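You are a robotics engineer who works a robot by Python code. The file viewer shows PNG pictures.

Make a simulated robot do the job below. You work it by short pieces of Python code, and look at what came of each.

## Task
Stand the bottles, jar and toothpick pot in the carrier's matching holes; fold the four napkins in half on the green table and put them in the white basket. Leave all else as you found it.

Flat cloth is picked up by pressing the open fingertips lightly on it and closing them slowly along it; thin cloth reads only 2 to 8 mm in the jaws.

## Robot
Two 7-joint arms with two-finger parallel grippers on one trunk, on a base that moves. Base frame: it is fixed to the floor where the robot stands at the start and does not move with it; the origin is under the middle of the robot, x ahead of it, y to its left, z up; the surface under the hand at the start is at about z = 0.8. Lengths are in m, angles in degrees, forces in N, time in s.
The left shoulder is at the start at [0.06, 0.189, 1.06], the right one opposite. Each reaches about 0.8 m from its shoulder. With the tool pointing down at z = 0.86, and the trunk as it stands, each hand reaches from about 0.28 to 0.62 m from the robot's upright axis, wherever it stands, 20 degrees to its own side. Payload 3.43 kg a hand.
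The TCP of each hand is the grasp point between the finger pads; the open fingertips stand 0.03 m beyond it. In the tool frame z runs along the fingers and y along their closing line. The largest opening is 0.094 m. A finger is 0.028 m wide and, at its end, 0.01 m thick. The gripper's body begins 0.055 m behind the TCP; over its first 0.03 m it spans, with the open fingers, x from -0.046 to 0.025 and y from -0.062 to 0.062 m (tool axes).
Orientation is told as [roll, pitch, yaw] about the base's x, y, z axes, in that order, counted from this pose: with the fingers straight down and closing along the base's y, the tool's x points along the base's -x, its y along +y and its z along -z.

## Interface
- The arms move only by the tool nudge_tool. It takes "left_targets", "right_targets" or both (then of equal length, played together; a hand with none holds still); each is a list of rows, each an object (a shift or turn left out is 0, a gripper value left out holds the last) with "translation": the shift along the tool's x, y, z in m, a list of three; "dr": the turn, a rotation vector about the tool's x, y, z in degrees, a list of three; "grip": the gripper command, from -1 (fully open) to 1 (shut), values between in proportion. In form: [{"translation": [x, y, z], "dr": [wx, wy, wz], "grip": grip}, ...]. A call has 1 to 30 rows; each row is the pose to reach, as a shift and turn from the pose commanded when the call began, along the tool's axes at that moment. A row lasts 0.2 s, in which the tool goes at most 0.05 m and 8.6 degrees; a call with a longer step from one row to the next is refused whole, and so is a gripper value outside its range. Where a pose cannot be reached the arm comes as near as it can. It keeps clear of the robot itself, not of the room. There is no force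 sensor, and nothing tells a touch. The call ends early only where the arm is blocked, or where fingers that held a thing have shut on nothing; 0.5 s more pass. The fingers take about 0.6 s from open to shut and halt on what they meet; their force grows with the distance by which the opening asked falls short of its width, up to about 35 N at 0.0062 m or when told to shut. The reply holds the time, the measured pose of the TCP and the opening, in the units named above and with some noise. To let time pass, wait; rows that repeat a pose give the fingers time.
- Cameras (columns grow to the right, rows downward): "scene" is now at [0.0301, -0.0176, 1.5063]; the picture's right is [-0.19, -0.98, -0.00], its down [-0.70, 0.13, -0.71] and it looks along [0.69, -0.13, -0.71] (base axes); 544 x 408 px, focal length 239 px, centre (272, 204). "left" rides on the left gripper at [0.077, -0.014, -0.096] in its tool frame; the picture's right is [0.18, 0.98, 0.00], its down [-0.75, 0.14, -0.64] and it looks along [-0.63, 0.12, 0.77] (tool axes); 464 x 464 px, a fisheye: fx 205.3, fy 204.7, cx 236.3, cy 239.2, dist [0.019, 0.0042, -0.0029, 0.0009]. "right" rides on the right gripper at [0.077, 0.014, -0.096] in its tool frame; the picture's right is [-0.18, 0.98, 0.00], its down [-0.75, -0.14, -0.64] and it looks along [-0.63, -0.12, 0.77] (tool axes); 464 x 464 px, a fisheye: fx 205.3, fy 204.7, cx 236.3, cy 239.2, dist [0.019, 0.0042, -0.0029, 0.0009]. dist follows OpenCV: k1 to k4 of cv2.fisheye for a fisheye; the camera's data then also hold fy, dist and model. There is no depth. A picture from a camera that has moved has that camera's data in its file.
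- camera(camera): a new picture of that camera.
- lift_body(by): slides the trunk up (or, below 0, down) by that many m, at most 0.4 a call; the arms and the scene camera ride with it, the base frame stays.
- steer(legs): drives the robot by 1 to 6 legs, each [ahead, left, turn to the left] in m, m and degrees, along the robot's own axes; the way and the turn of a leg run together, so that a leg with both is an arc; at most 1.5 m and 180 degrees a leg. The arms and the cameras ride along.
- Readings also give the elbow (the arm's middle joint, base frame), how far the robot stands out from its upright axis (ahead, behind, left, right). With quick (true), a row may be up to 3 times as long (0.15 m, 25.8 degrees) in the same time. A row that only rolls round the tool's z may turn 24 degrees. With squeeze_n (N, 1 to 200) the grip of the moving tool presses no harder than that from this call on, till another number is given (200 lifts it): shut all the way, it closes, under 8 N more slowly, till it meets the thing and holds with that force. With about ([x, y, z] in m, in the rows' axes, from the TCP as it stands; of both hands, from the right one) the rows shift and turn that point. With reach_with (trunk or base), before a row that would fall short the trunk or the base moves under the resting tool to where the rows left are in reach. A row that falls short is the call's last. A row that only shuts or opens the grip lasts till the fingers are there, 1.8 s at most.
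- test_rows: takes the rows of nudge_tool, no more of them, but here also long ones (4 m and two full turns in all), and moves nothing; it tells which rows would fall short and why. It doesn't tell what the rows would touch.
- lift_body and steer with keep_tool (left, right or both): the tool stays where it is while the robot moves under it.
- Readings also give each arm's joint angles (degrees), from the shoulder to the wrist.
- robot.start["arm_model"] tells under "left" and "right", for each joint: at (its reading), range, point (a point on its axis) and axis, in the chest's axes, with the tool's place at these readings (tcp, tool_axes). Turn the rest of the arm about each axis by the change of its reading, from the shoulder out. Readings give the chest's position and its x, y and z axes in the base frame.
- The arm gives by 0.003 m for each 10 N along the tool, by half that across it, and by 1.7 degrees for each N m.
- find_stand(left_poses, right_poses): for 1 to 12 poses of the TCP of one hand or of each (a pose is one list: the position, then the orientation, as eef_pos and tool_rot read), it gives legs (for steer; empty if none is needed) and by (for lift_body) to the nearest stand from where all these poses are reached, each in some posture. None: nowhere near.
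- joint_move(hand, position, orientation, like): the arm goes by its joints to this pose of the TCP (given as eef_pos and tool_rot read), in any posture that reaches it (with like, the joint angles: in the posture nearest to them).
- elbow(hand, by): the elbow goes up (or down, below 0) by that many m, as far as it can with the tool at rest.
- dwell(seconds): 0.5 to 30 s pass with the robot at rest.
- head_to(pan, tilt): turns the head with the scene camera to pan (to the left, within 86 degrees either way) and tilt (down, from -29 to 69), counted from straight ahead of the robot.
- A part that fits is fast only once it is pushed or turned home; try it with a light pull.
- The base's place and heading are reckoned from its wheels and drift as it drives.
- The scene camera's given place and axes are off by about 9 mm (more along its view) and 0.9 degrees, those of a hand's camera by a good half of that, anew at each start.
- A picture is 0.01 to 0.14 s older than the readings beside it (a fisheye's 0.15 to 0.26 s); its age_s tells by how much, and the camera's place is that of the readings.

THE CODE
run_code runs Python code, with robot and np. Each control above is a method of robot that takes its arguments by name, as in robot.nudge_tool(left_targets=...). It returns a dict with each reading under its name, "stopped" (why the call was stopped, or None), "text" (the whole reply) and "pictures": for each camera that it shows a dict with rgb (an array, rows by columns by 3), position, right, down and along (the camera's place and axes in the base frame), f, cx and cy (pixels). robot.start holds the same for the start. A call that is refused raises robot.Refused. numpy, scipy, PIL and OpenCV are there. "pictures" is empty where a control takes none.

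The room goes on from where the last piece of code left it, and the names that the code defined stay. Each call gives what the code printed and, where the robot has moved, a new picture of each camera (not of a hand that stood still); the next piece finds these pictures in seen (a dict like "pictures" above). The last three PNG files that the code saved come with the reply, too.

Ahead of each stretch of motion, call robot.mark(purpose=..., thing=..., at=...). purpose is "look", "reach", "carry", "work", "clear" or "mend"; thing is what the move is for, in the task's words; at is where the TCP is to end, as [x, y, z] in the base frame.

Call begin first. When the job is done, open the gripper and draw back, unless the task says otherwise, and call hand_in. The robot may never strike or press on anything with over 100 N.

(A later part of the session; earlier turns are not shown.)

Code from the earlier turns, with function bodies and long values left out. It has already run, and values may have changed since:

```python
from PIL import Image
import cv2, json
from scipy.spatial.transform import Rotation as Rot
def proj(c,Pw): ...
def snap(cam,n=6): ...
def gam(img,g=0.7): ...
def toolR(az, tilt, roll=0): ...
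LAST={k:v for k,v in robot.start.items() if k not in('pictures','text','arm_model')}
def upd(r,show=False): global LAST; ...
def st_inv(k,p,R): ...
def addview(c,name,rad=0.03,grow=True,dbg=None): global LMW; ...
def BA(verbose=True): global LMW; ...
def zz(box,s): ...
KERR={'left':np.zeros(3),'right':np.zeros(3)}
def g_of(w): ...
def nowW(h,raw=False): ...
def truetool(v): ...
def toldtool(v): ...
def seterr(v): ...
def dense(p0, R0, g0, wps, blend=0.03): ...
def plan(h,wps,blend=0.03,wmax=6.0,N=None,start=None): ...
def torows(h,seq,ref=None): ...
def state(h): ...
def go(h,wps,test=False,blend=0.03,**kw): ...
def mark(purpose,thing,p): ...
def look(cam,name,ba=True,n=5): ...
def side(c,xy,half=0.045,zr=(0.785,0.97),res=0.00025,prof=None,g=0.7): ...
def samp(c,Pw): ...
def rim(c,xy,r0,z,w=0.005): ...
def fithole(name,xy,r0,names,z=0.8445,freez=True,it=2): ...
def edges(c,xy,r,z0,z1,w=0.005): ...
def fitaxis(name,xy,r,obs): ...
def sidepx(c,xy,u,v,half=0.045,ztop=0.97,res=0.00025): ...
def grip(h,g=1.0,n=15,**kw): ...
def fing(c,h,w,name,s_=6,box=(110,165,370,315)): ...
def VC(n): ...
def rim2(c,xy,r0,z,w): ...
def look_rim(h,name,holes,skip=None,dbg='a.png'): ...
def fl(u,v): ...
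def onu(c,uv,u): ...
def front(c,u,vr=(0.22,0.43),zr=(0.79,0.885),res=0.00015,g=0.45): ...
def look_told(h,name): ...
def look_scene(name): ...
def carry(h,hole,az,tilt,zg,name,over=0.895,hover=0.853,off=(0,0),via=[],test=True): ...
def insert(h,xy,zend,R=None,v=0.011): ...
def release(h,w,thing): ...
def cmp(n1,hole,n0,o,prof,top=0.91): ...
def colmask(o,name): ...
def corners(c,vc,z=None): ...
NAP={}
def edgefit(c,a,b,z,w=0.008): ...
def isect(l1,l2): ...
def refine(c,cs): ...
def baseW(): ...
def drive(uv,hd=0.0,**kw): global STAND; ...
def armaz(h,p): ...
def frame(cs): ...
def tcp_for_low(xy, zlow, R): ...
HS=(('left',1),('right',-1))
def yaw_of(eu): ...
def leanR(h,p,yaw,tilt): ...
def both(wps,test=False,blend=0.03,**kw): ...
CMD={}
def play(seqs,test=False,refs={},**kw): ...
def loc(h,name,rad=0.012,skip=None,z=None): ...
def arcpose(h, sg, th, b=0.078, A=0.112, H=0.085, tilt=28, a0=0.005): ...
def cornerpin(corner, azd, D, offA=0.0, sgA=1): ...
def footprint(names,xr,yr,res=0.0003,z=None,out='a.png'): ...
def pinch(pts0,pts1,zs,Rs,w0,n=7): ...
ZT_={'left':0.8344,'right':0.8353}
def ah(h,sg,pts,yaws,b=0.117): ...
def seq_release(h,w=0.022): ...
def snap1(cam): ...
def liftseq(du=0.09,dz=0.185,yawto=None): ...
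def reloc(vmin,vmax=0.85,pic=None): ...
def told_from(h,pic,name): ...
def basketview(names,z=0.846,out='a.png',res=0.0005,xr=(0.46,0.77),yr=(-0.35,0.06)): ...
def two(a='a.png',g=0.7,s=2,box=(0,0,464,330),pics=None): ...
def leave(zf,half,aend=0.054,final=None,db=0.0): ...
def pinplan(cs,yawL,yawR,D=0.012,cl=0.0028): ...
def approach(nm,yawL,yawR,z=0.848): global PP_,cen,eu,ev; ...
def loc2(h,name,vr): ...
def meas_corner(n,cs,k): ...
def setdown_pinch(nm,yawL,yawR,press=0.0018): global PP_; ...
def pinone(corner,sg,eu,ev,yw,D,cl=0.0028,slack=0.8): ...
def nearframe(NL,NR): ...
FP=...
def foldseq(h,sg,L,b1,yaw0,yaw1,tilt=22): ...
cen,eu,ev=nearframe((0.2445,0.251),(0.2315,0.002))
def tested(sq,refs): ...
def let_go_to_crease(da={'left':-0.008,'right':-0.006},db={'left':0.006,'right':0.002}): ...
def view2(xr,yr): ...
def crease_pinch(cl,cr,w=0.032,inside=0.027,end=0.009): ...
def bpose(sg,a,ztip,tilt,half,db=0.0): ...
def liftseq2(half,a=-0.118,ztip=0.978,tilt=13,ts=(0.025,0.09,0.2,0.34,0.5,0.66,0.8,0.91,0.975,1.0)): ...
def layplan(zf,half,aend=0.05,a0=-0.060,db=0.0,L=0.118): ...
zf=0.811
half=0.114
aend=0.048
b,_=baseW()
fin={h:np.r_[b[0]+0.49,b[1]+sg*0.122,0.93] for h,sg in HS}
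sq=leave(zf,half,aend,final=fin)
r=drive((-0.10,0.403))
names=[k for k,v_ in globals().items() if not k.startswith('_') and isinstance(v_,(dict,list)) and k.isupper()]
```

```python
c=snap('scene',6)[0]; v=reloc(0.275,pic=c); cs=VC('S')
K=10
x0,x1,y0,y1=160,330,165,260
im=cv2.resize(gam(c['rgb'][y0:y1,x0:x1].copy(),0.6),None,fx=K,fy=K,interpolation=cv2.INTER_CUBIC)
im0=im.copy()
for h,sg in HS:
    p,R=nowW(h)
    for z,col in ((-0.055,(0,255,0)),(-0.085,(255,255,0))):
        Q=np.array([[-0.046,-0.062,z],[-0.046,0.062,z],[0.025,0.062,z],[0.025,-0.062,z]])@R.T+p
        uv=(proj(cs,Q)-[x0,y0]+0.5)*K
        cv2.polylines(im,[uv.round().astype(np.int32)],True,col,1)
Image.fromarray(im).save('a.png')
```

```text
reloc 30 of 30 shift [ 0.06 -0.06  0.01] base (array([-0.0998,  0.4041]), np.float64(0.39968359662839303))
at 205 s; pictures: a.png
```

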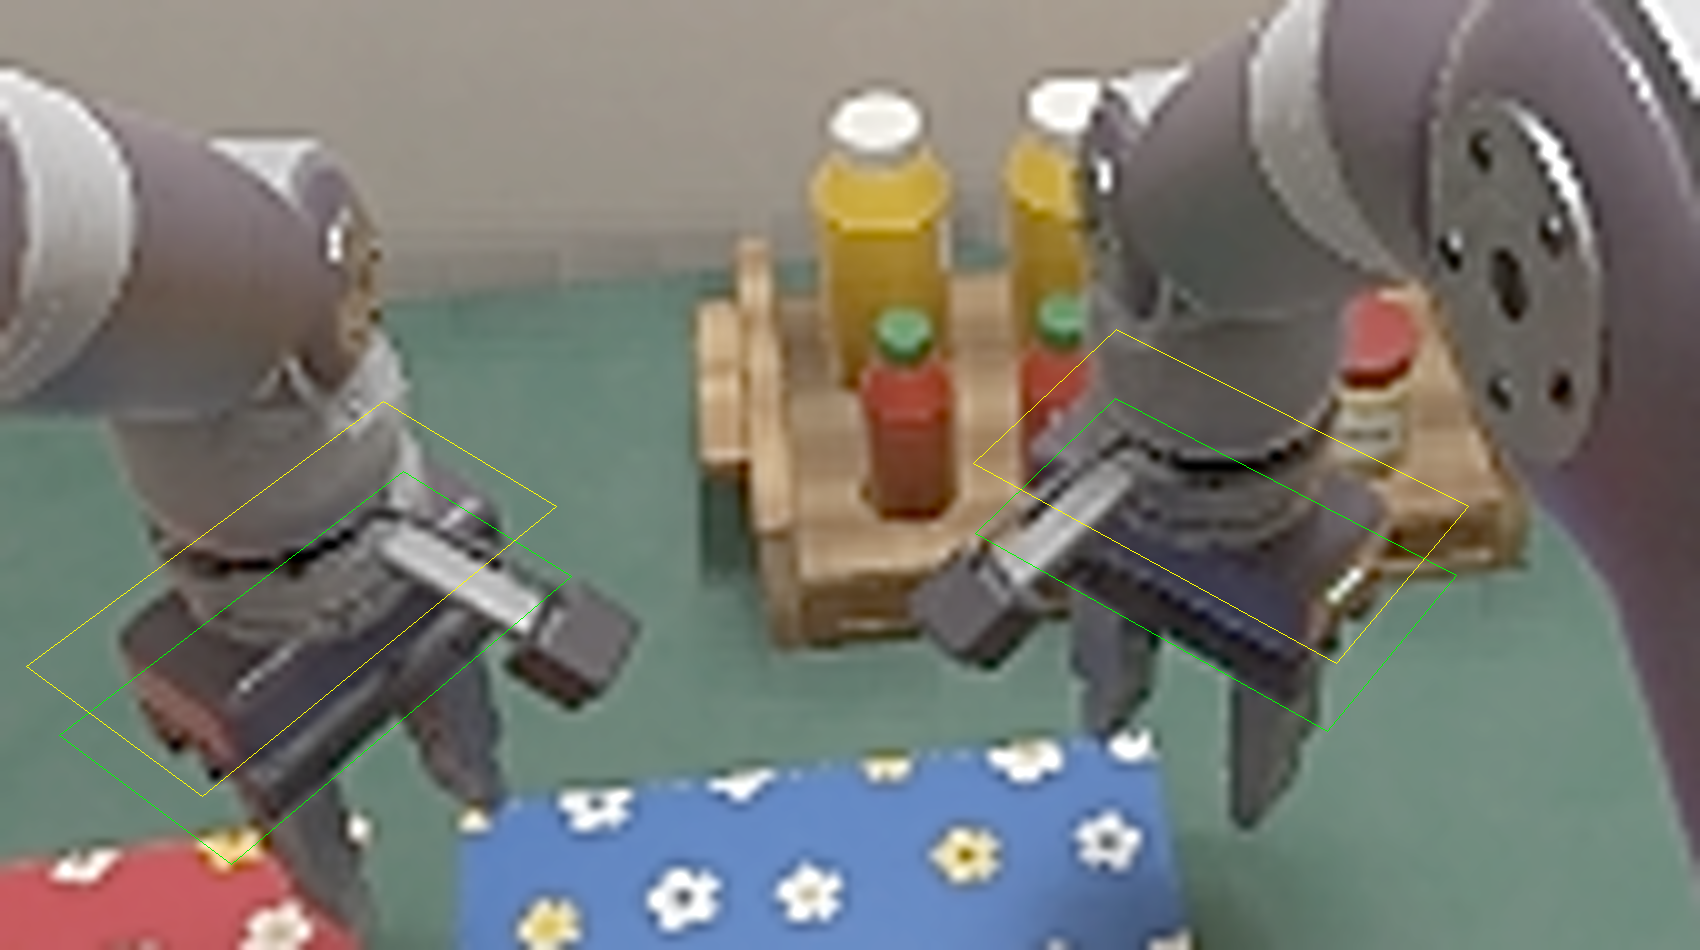

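```python
def approach2(nm,yw=(45,45),D=0.019,z=0.848):
    global cen,eu,ev,PP_
    cen,eu,ev=frame(NAP[nm])
    PP_={h:pinone(NAP[nm][k],sg,eu,ev,y,D) for (h,sg),k,y in zip(HS,('FL','FR'),yw)}; print(PP_)
    wps={h:[dict(p=np.r_[PP_[h]['p0'],z],R=toolR(PP_[h]['yaw'],0),g=g_of(PP_[h]['w']),v=0.028)] for h,sg in HS}
    n=max(len(plan(h,wps[h])) for h in wps); sq={h:plan(h,wps[h],N=n) for h in wps}
    tt={h:sq[h]+[(np.r_[PP_[h]['p0'],0.832],)+sq[h][-1][1:],(np.r_[PP_[h]['p1'],0.832],)+sq[h][-1][1:]] for h in sq}
    if tested(tt,{}): return play(sq)
r=approach2('blue')
pics={h:snap1(h) for h,_ in HS}
try:
    vL=loc2('left','L',(0.275,0.85)); vR=loc2('right','R',(0.275,0.85))
except Exception as e: print(e)
footprint(['L','R'],(0.41,0.53),(0.22,0.60),res=0.0003); two('b.png',pics=pics)
for n,k in (('L','FL'),('R','FR')):
    try: print(k,meas_corner(n,NAP['blue'],k),NAP['blue'][k])
    except Exception as e: print(e)
```

```text
{'left': {'p0': array([0.474 , 0.5243]), 'p1': array([0.4737, 0.5113]), 'w': np.float64(0.04591959594928933), 'yaw': np.float64(44.009079541970465)}, 'right': {'p0': array([0.4698, 0.2814]), 'p1': array([0.47  , 0.2944]), 'w': np.float64(0.04591959594928933), 'yaw': np.float64(-45.990920458029535)}}
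every row is in reach
left W [0.4734 0.5241 0.8477] tilt 0.3 az 126.8 w 0.0453 q [-8.1, 57.6, 3.4, 69.0, -0.3, 50.1, 52.0] zc 1.0698
right W [0.4698 0.2808 0.8488] tilt 0.1 az 43.4 w 0.0447 q [-6.9, 53.7, 9.0, 68.2, 0.2, 48.9, 53.1] zc 1.0698
left off cmd mm [-0.6 -0.2 -0.3]
right off cmd mm [ 0.  -0.6  0.8]
L 17 of 17 err mm [-1.2  0.3 -0.9]
R 6 of 6 err mm [-1.4 -0.2 -1.1]
FL [0.4763 0.5263] [0.4775 0.5278]
FR [0.4728 0.277 ] [0.4733 0.2778]
at 207 s; pictures: scene, right, left, a.png, b.png
```

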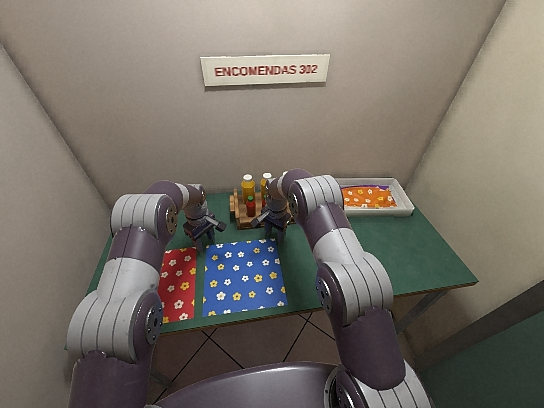

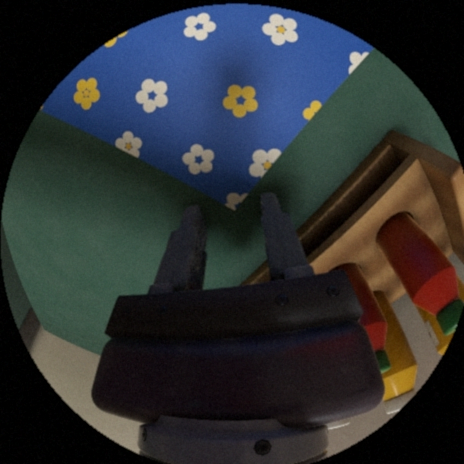

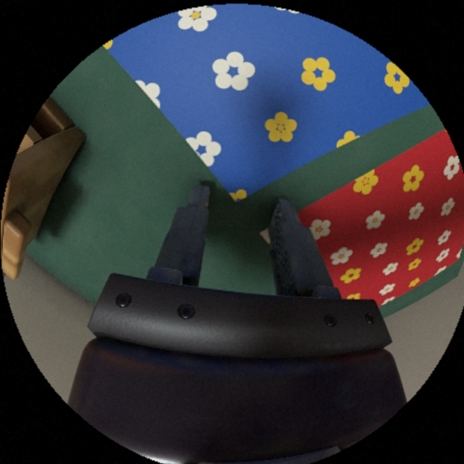

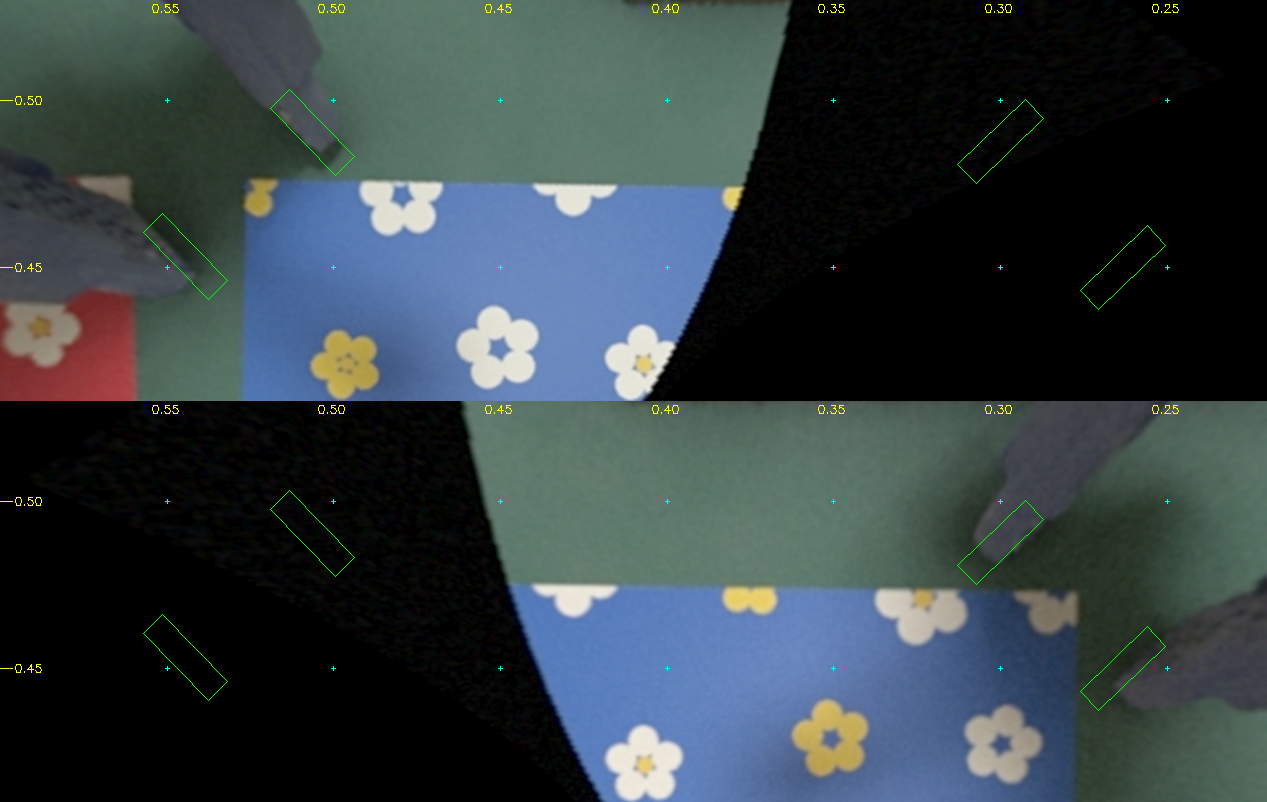

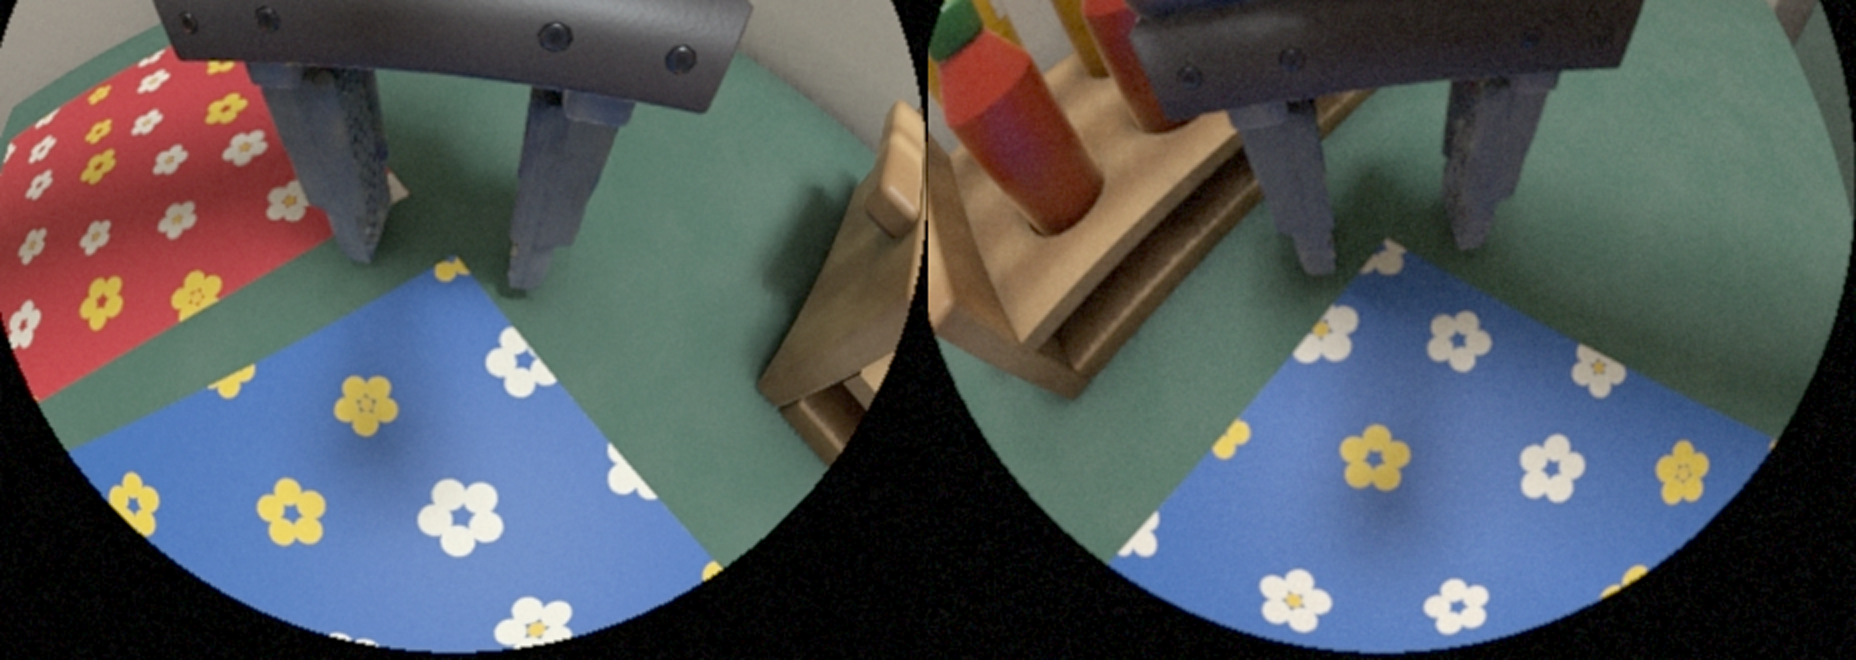

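```python
def down_pinch(PP,n=7,press=0.0018,hands=('left','right')):
    sq={}
    for h in hands:
        q=PP[h]; R=toolR(q['yaw'],0); z=ZT_[h]-press; w=q['w']; p0,p1=q['p0'],q['p1']
        s=[(np.r_[p0,a],R,g_of(w)) for a in (0.843,0.837,z+0.001,z)]
        s+=[(np.r_[p0+(p1-p0)*k/n,z],R,g_of(w*(1-k/n))) for k in range(1,n+1)]; s.append(s[-1]); sq[h]=s
    return play(sq,squeeze_n=200)
PP_={'left':pinone(np.array([0.4765,0.5265]),1,eu,ev,45,0.019),'right':pinone(np.array([0.473,0.277]),-1,eu,ev,45,0.019)}
r=down_pinch(PP_)
print(LAST['left_width'],LAST['right_width'])
pics={h:snap1(h) for h,_ in HS}; v=reloc(0.55)
footprint(['S'],(0.19,0.53),(0.22,0.60),res=0.0004); two('b.png',pics=pics)
```

```text
left W [0.4738 0.5092 0.8342] tilt 0.2 az 72.9 w 0.0012 q [-9.8, 59.8, 3.5, 67.1, -0.2, 49.5, 53.0] zc 1.0698
right W [0.4702 0.2923 0.8353] tilt 0.3 az -73.8 w 0.0015 q [-8.2, 56.0, 9.0, 66.4, -0.4, 48.5, 54.5] zc 1.0698
left off cmd mm [ 1.2 -0.8  1.6]
right off cmd mm [ 0.4 -1.3  1.8]
0.0012 0.0015
too few flowers 4
at 210 s; pictures: scene, right, left, a.png, b.png
```

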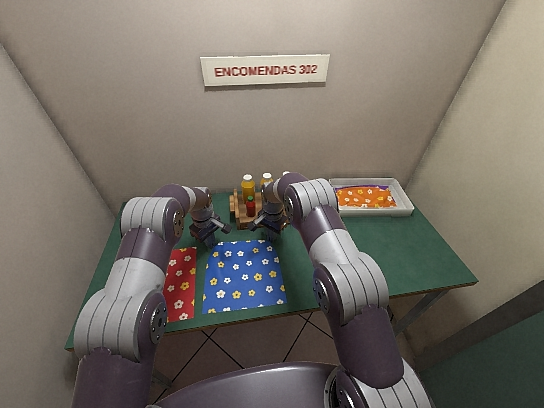

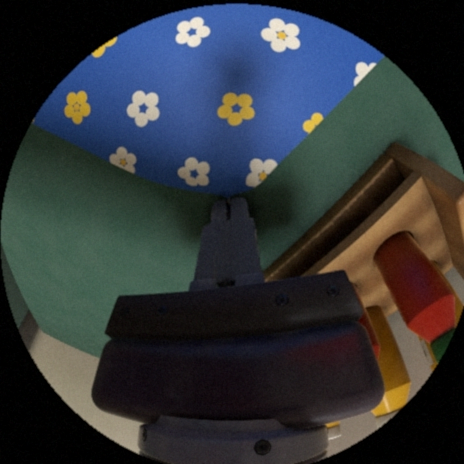

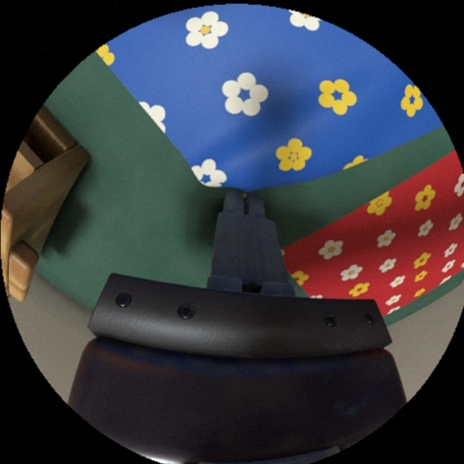

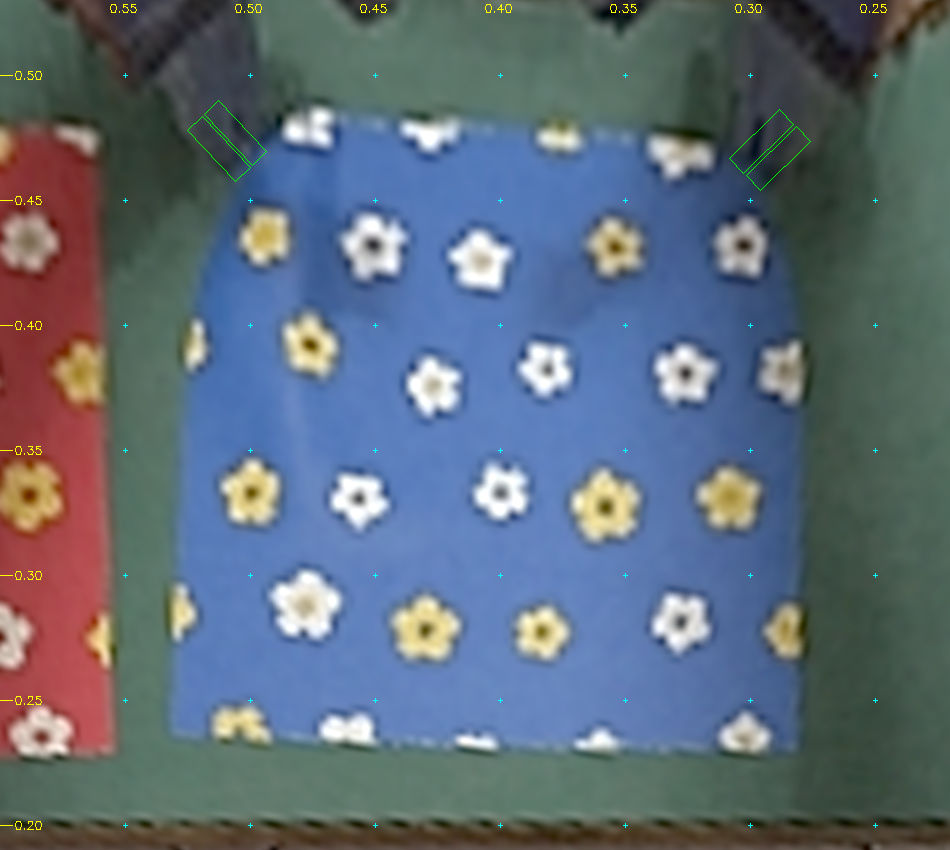

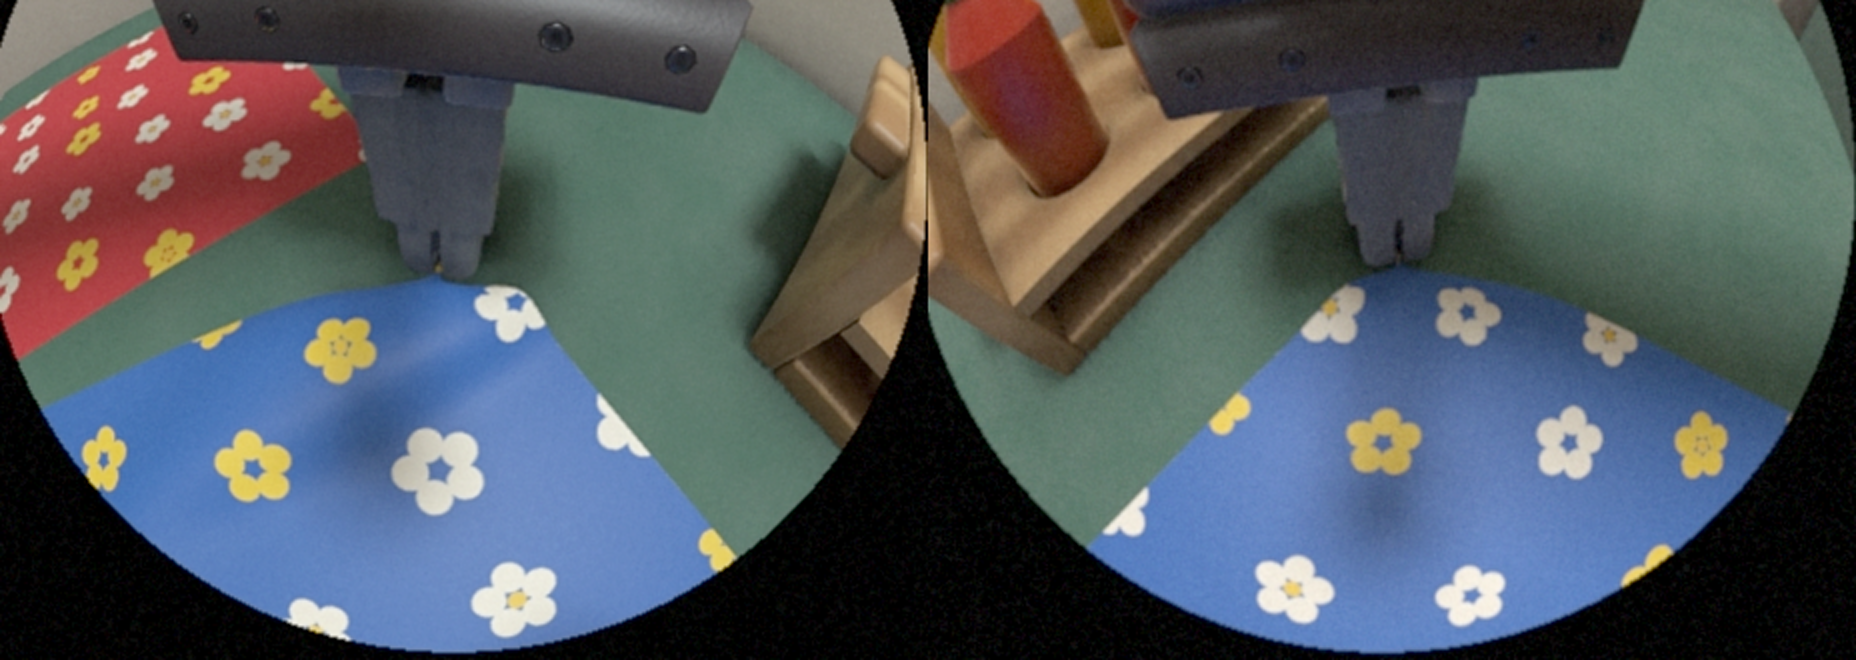

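```python
print(np.round(FP,3))
cen,eu,ev=nearframe((0.2355,0.5325),(0.2285,0.2815)); y0=yaw_of(eu); print(cen,eu,y0)
sq={h:foldseq(h,sg,0.106,0.114,PP_[h]['yaw'],y0+sg*80) for h,sg in HS}
for h in sq: print(np.round([s[0] for s in sq[h]],3))
if tested(sq,CMD):
    mark('work','blue napkin',sq['left'][-1][0])
    r=play(sq,refs=dict(CMD))
    print(LAST['left_width'],LAST['right_width'])
    view2((0.19,0.42),(0.24,0.58))
```

```text
[[ 1.     0.05 ]
 [ 0.985  0.17 ]
 [ 0.9    0.4  ]
 [ 0.72   0.64 ]
 [ 0.47   0.8  ]
 [ 0.18   0.82 ]
 [-0.1    0.71 ]
 [-0.36   0.55 ]
 [-0.59   0.37 ]
 [-0.78   0.22 ]
 [-0.91   0.125]
 [-0.97   0.085]]
[0.357  0.4035] [ 0.9996 -0.0279] -1.5974761972456202
[[0.472 0.51  0.84 ]
 [0.469 0.511 0.853]
 [0.459 0.512 0.877]
 [0.437 0.514 0.903]
 [0.408 0.515 0.92 ]
 [0.375 0.517 0.922]
 [0.343 0.519 0.91 ]
 [0.315 0.52  0.893]
 [0.289 0.521 0.873]
 [0.268 0.522 0.857]
 [0.254 0.523 0.846]
 [0.246 0.523 0.841]]
[[0.469 0.293 0.841]
 [0.466 0.292 0.854]
 [0.455 0.291 0.878]
 [0.433 0.291 0.904]
 [0.404 0.29  0.921]
 [0.369 0.289 0.923]
 [0.337 0.289 0.911]
 [0.308 0.289 0.894]
 [0.283 0.289 0.874]
 [0.262 0.29  0.858]
 [0.247 0.29  0.847]
 [0.24  0.29  0.842]]
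every row is in reach
STOPPED: stopped in row 7 (left hand): the arm was blocked; the commanded pose is now the measured one
clock: 211.9
left_eef_pos: [0.5571, 0.3745, 0.9123]
left_tool_rot: [-9.2, -3.6, 41.2]
left_width: 0.0012
left_joint angles: [-10.0, 38.8, 3.4, 95.3, 0.5, 32.7, 66.5]
left_elbow: [0.3389, 0.4809, 1.29]
right_eef_pos: [0.4911, 0.1611, 0.9135]
right_tool_rot: [8.3, -3.0, -77.0]
right_width: 0.0015
right_joint angles: [-8.7, 31.5, 16.7, 87.9, 0.2, 35.0, 69.3]
right_elbow: [0.2499, 0.1909, 1.287]
left joints allow a turn about the tool's z of: [240.0, -100.0]
right joints allow a turn about the tool's z of: [100.0, -240.0]
trunk travel left (down, up): [-0.643, 0.347]
robot x, y, heading: [0.0232, 0.4166, -16.0]
stands out: [0.57, 0.26, 0.26, 0.26]
chest position: [0.0204, 0.418, 1.0718]
chest axes: [[0.9614, -0.2752, 0.0008], [0.2752, 0.9614, 0.0], [-0.0008, 0.0003, 1.0]]
head pan, tilt: [-10.9, 45.1]
stopped in row 7 (left hand): the arm was blocked; the commanded pose is now the measured one
left W [0.4226 0.5148 0.9117] tilt 9.9 az -11.0 w 0.0012 q [-10.0, 38.8, 3.4, 95.3, 0.5, 32.7, 66.5] zc 1.0718
right W [0.4193 0.2909 0.9135] tilt 8.9 az 9.2 w 0.0015 q [-8.7, 31.5, 16.7, 87.9, 0.2, 35.0, 69.3] zc 1.0718
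left off cmd mm [176.2  -8.2  70.3]
right off cmd mm [179.2   1.4  71.2]
0.0012 0.0015
at 212 s; pictures: scene, right, left, a.png, b.png
```

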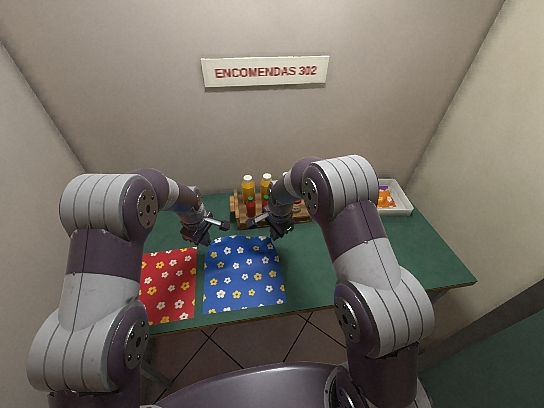

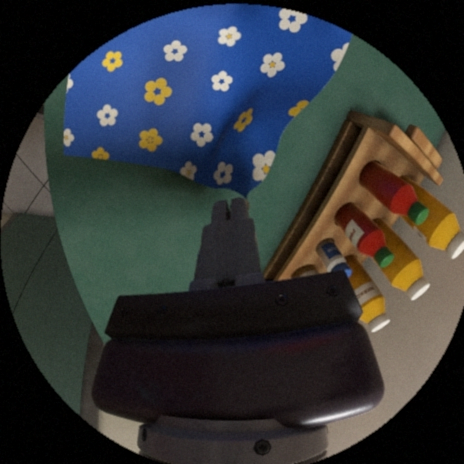

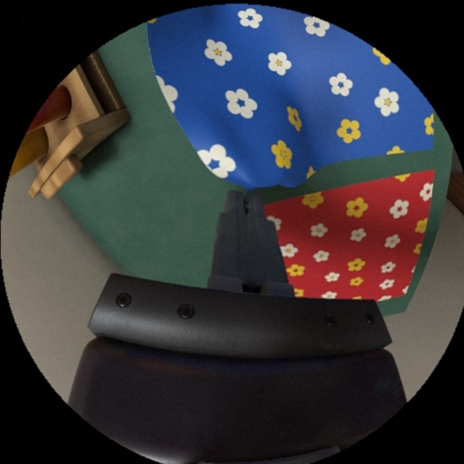

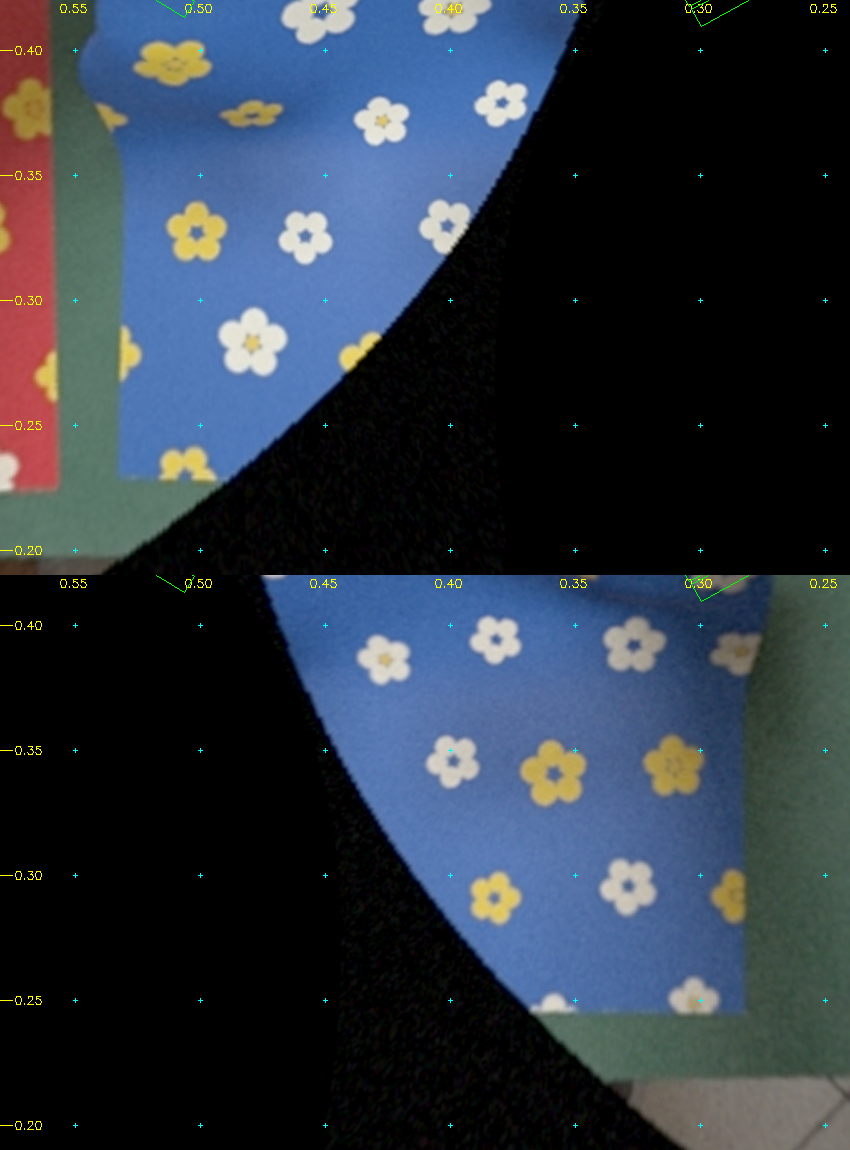

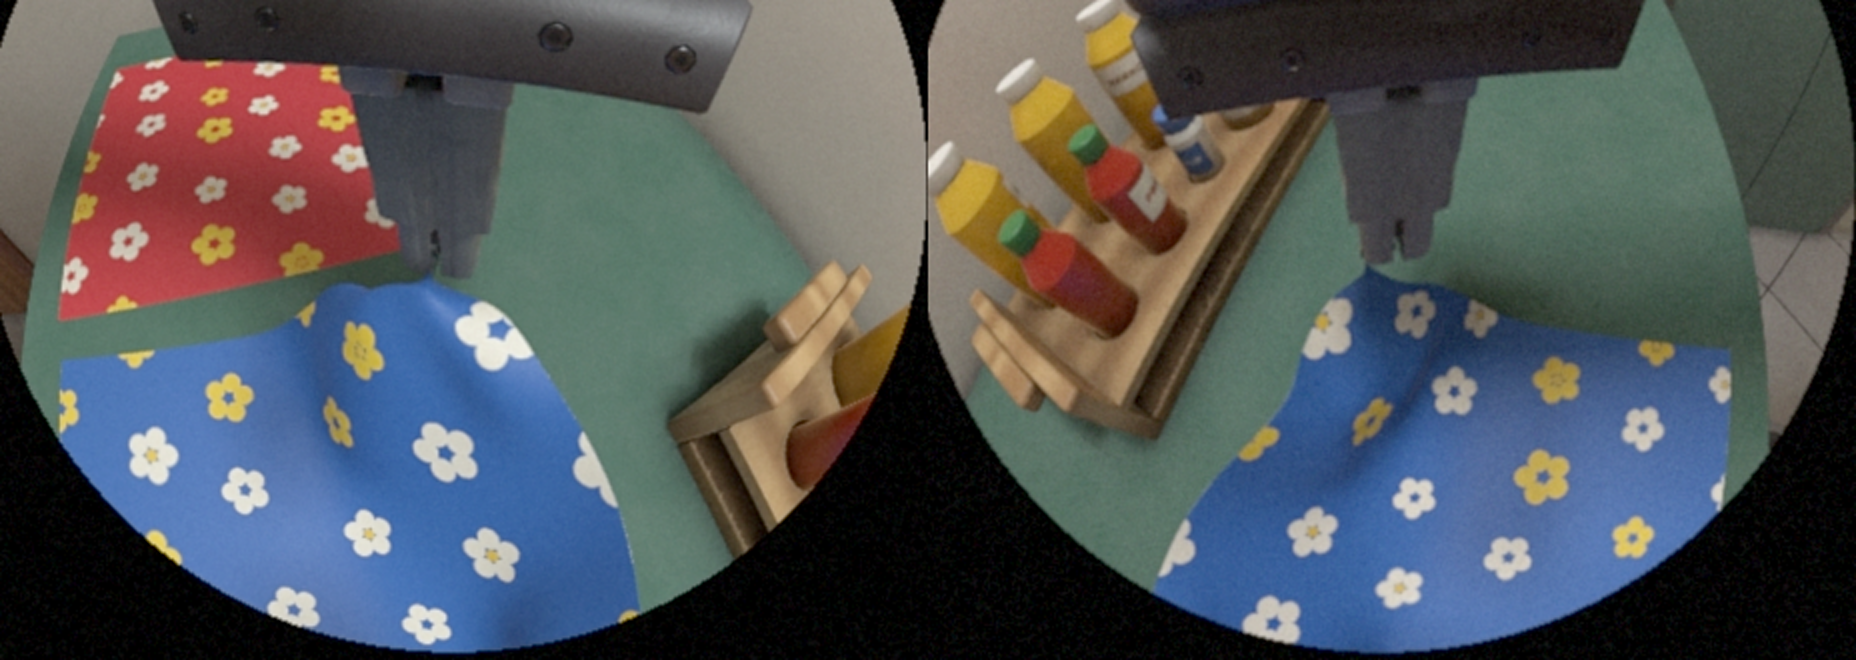

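```python
c,rs=snap('scene',3)
print(rs[-1]['text'])
upd(rs[-1]); print(baseW())
for h,_ in HS: state(h)
Image.fromarray(cv2.resize(gam(c['rgb'],0.7),None,fx=3,fy=3,interpolation=cv2.INTER_CUBIC)).save('c.png')
view2((0.19,0.42),(0.24,0.58))
for h in sq:
    P_s=np.array([s[0] for s in sq[h]]); R_s=Rot.from_matrix([s[1] for s in sq[h]])
    print(h,np.linalg.norm(np.diff(P_s,axis=0),axis=1).round(3),np.degrees((R_s[1:]*R_s[:-1].inv()).magnitude()).round(1))
```

```text
taken
(array([-0.1003,  0.4041]), np.float64(0.39968359662839303))
left W [0.4226 0.5148 0.9117] tilt 9.9 az -11.0 w 0.0012 q [-10.0, 38.8, 3.4, 95.3, 0.5, 32.7, 66.5] zc 1.0718
right W [0.4193 0.2909 0.9135] tilt 8.9 az 9.2 w 0.0015 q [-8.7, 31.5, 16.7, 87.9, 0.2, 35.0, 69.3] zc 1.0718
left [0.013 0.027 0.033 0.034 0.034 0.034 0.033 0.032 0.027 0.018 0.009] [3.4 3.4 3.4 3.4 3.4 3.4 3.4 3.4 3.4 3.4 3.4]
right [0.013 0.027 0.034 0.034 0.035 0.035 0.033 0.032 0.027 0.018 0.009] [3.5 3.5 3.5 3.5 3.5 3.5 3.5 3.5 3.5 3.5 3.5]
at 213 s; pictures: c.png, a.png, b.png
```

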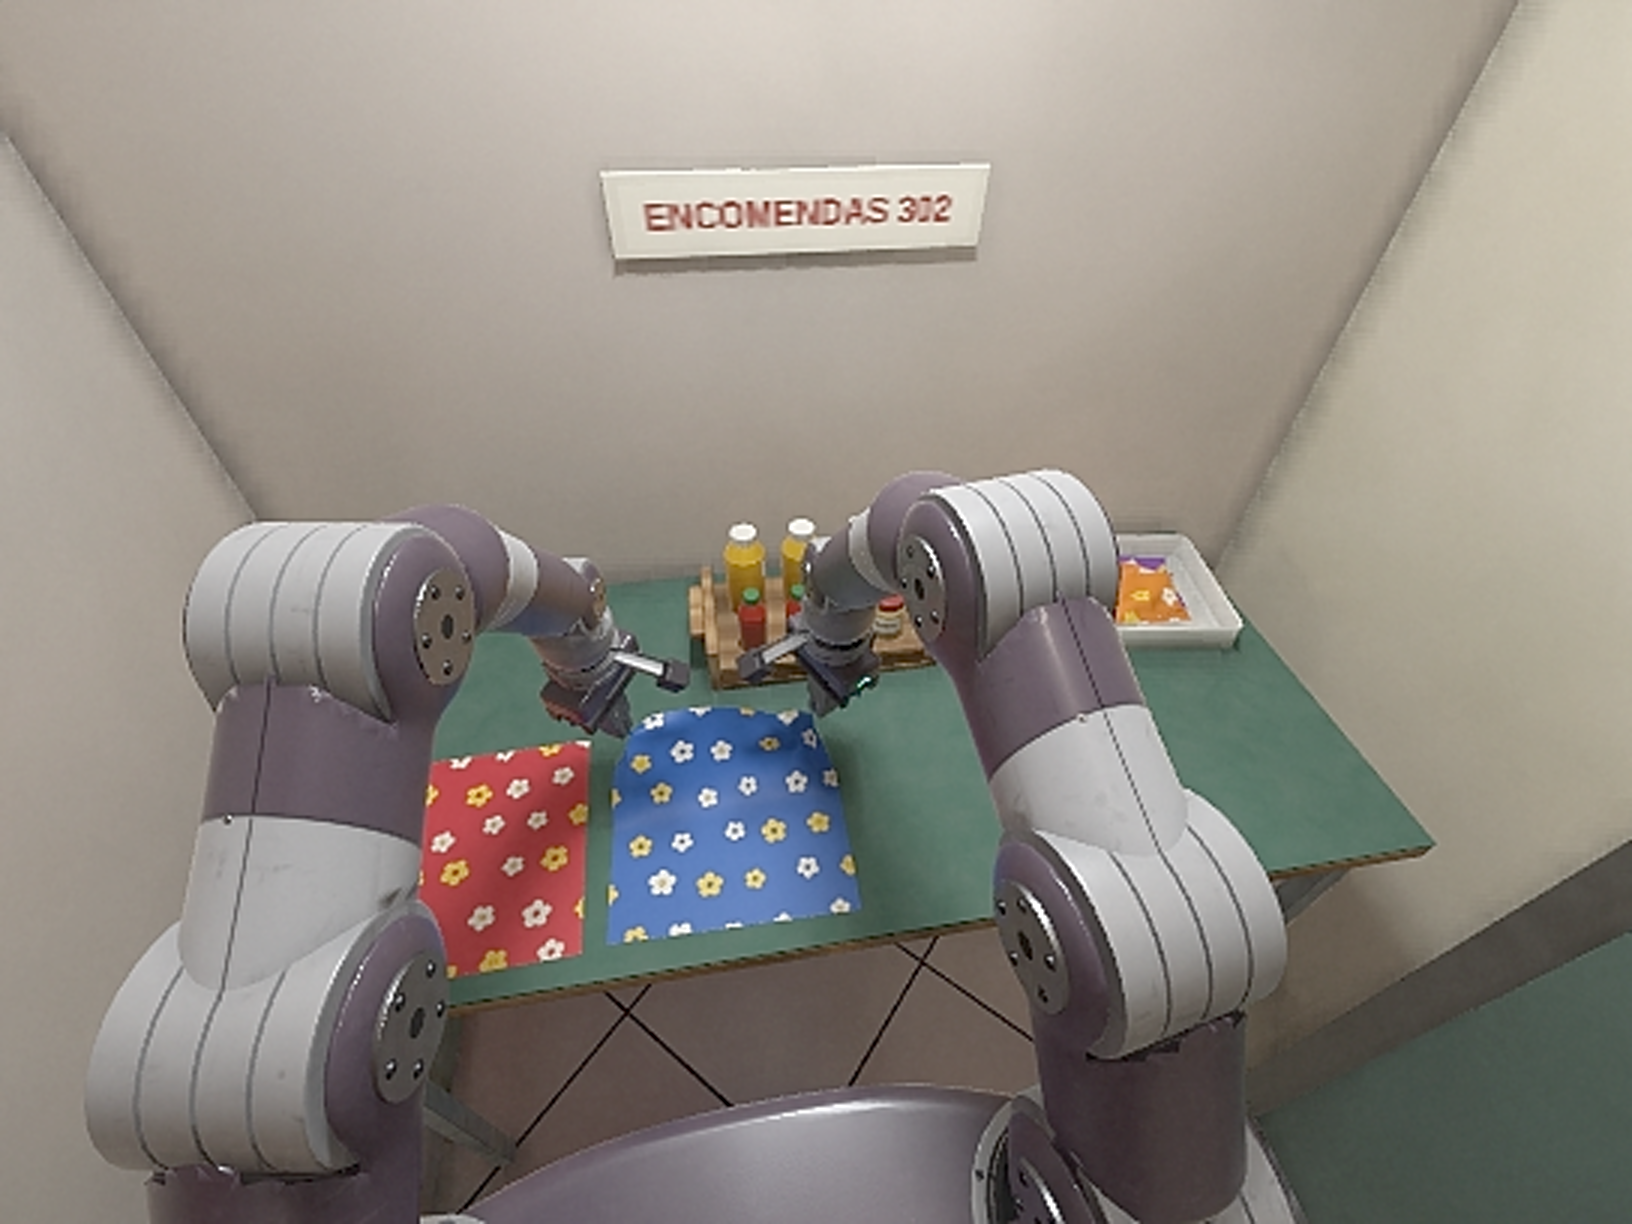

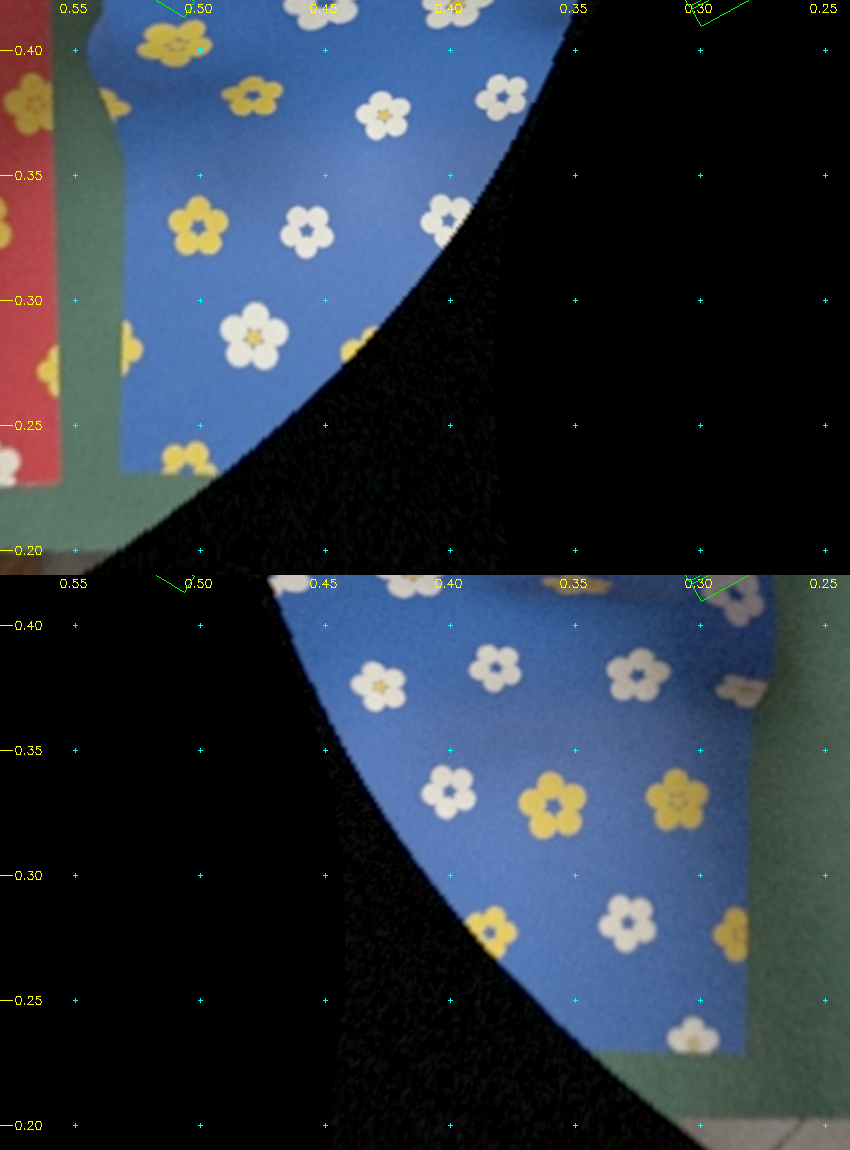

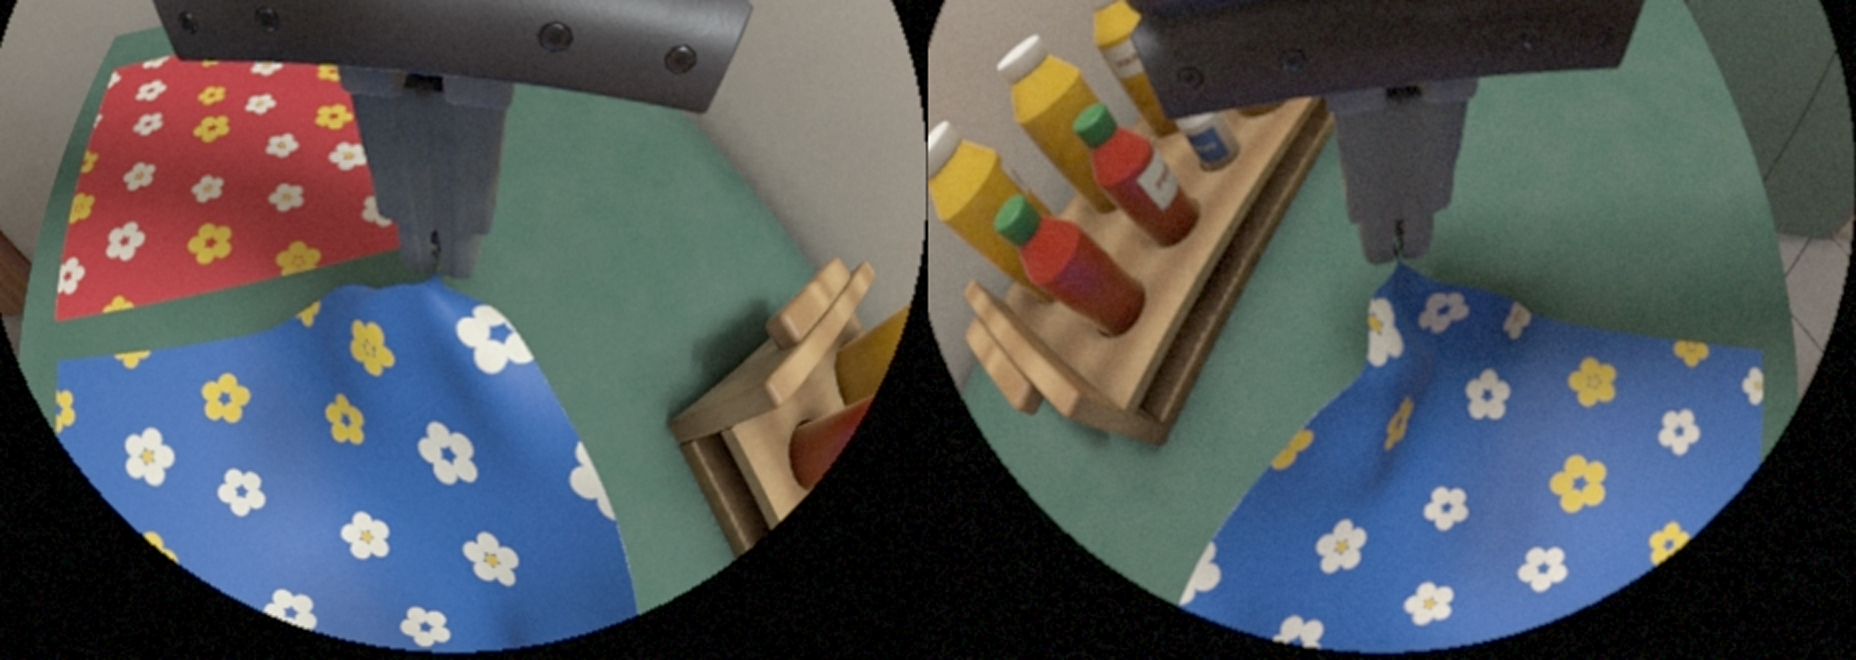

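```python
cen,eu,ev=nearframe((0.2325,0.5315),(0.2295,0.282)); y0=yaw_of(eu)
old=dict(CMD)
for h,sg in HS: CMD[h]=(np.r_[PP_[h]['p1'],0.833],toolR(PP_[h]['yaw'],0))
full={h:foldseq(h,sg,0.106,0.1135,PP_[h]['yaw'],y0+sg*80) for h,sg in HS}
for h,sg in HS: CMD[h]=nowW(h)
wps={h:[dict(p=s[0],R=s[1],v=0.022,b=0.008) for s in full[h][4:]] for h,_ in HS}
n=max(len(plan(h,wps[h])) for h in wps); sq={h:plan(h,wps[h],N=n) for h in wps}; print(n)
print(np.round([s[0] for s in sq['left']],3))
if tested(sq,{}):
    mark('work','blue napkin',sq['left'][-1][0])
    r=play(sq)
    print(LAST['left_width'],LAST['right_width'])
```

```text
11
[[0.413 0.516 0.917]
 [0.392 0.517 0.921]
 [0.371 0.518 0.921]
 [0.352 0.519 0.915]
 [0.333 0.52  0.906]
 [0.315 0.521 0.895]
 [0.298 0.521 0.882]
 [0.282 0.521 0.869]
 [0.265 0.522 0.856]
 [0.249 0.522 0.845]
 [0.244 0.523 0.841]]
every row is in reach
STOPPED: stopped in row 7 (right hand): the arm was blocked; the commanded pose is now the measured one
clock: 214.4
left_eef_pos: [0.4864, 0.3999, 0.9087]
left_tool_rot: [-12.5, -3.3, 48.3]
left_width: 0.0012
left_joint angles: [-11.3, 24.7, 10.1, 115.0, -0.1, 17.2, 75.4]
left_elbow: [0.296, 0.4981, 1.3263]
right_eef_pos: [0.4201, 0.1819, 0.9077]
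right_tool_rot: [13.4, -2.8, -83.1]
right_width: 0.0015
right_joint angles: [-10.5, 15.9, 25.0, 107.8, 0.4, 17.6, 76.9]
right_elbow: [0.1999, 0.203, 1.3211]
left joints allow a turn about the tool's z of: [250.0, -100.0]
right joints allow a turn about the tool's z of: [90.0, -250.0]
trunk travel left (down, up): [-0.643, 0.347]
robot x, y, heading: [0.0235, 0.4165, -16.0]
stands out: [0.49, 0.26, 0.27, 0.26]
chest position: [0.0239, 0.417, 1.0709]
chest axes: [[0.9613, -0.2754, -0.0023], [0.2754, 0.9613, 0.0], [0.0022, -0.0007, 1.0]]
head pan, tilt: [-10.9, 45.1]
stopped in row 7 (right hand): the arm was blocked; the commanded pose is now the measured one
left W [0.3476 0.5192 0.9081] tilt 13.0 az -10.5 w 0.0012 q [-11.3, 24.7, 10.1, 115.0, -0.1, 17.2, 75.4] zc 1.0709
right W [0.3453 0.2908 0.9077] tilt 13.8 az 11.4 w 0.0015 q [-10.5, 15.9, 25.0, 107.8, 0.4, 17.6, 76.9] zc 1.0709
left off cmd mm [104.   -3.5  66.7]
right off cmd mm [104.4   0.7  65.4]
0.0012 0.0015
at 214 s; pictures: scene, right, left
```

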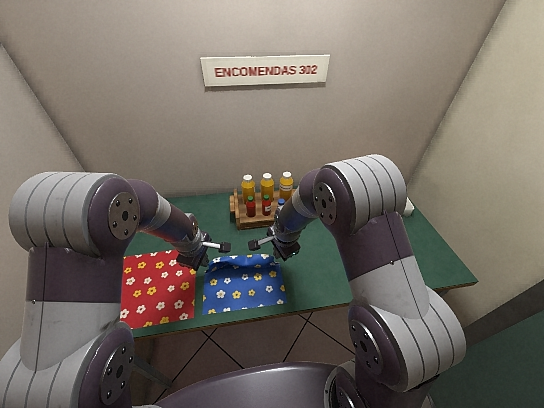

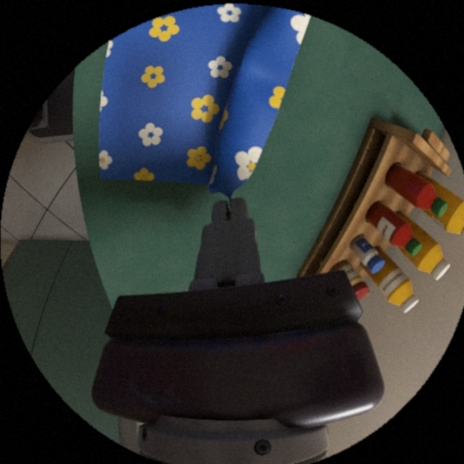

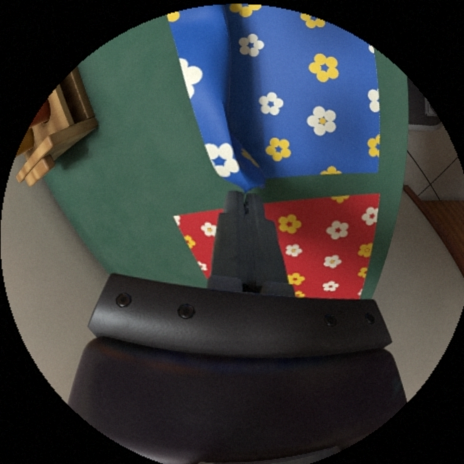

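```python
view2((0.19,0.45),(0.24,0.58))
c,rs=snap('scene',2)
print({k:v for k,v in rs[-1].items() if k not in ('pictures',)})
Image.fromarray(cv2.resize(gam(c['rgb'][200:330,150:330].copy(),0.7),None,fx=8,fy=8,interpolation=cv2.INTER_CUBIC)).save('c.png')
print({k:v for k,v in r.items() if k not in ('pictures','text')})
```

```text
{'stopped': None, 'text': 'taken', 'taken': ''}
{'stopped': 'stopped in row 7 (right hand): the arm was blocked; the commanded pose is now the measured one', 'clock': 214.4, 'left_eef_pos': [0.4864, 0.3999, 0.9087], 'left_tool_rot': [-12.5, -3.3, 48.3], 'left_width': 0.0012, 'left_joint angles': [-11.3, 24.7, 10.1, 115.0, -0.1, 17.2, 75.4], 'left_elbow': [0.296, 0.4981, 1.3263], 'right_eef_pos': [0.4201, 0.1819, 0.9077], 'right_tool_rot': [13.4, -2.8, -83.1], 'right_width': 0.0015, 'right_joint angles': [-10.5, 15.9, 25.0, 107.8, 0.4, 17.6, 76.9], 'right_elbow': [0.1999, 0.203, 1.3211], "left joints allow a turn about the tool's z of": [250.0, -100.0], "right joints allow a turn about the tool's z of": [90.0, -250.0], 'trunk travel left (down, up)': [-0.643, 0.347], 'robot x, y, heading': [0.0235, 0.4165, -16.0], 'stands out': [0.49, 0.26, 0.27, 0.26], 'chest position': [0.0239, 0.417, 1.0709], 'chest axes': [[0.9613, -0.2754, -0.0023], [0.2754, 0.9613, 0.0], [0.0022, -0.0007, 1.0]], 'head pan, tilt': [-10.9, 45.1], 'stopped in row 7 (right hand)': 'the arm was blocked; the commanded pose is now the measured one'}
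at 217 s; pictures: a.png, b.png, c.png
```

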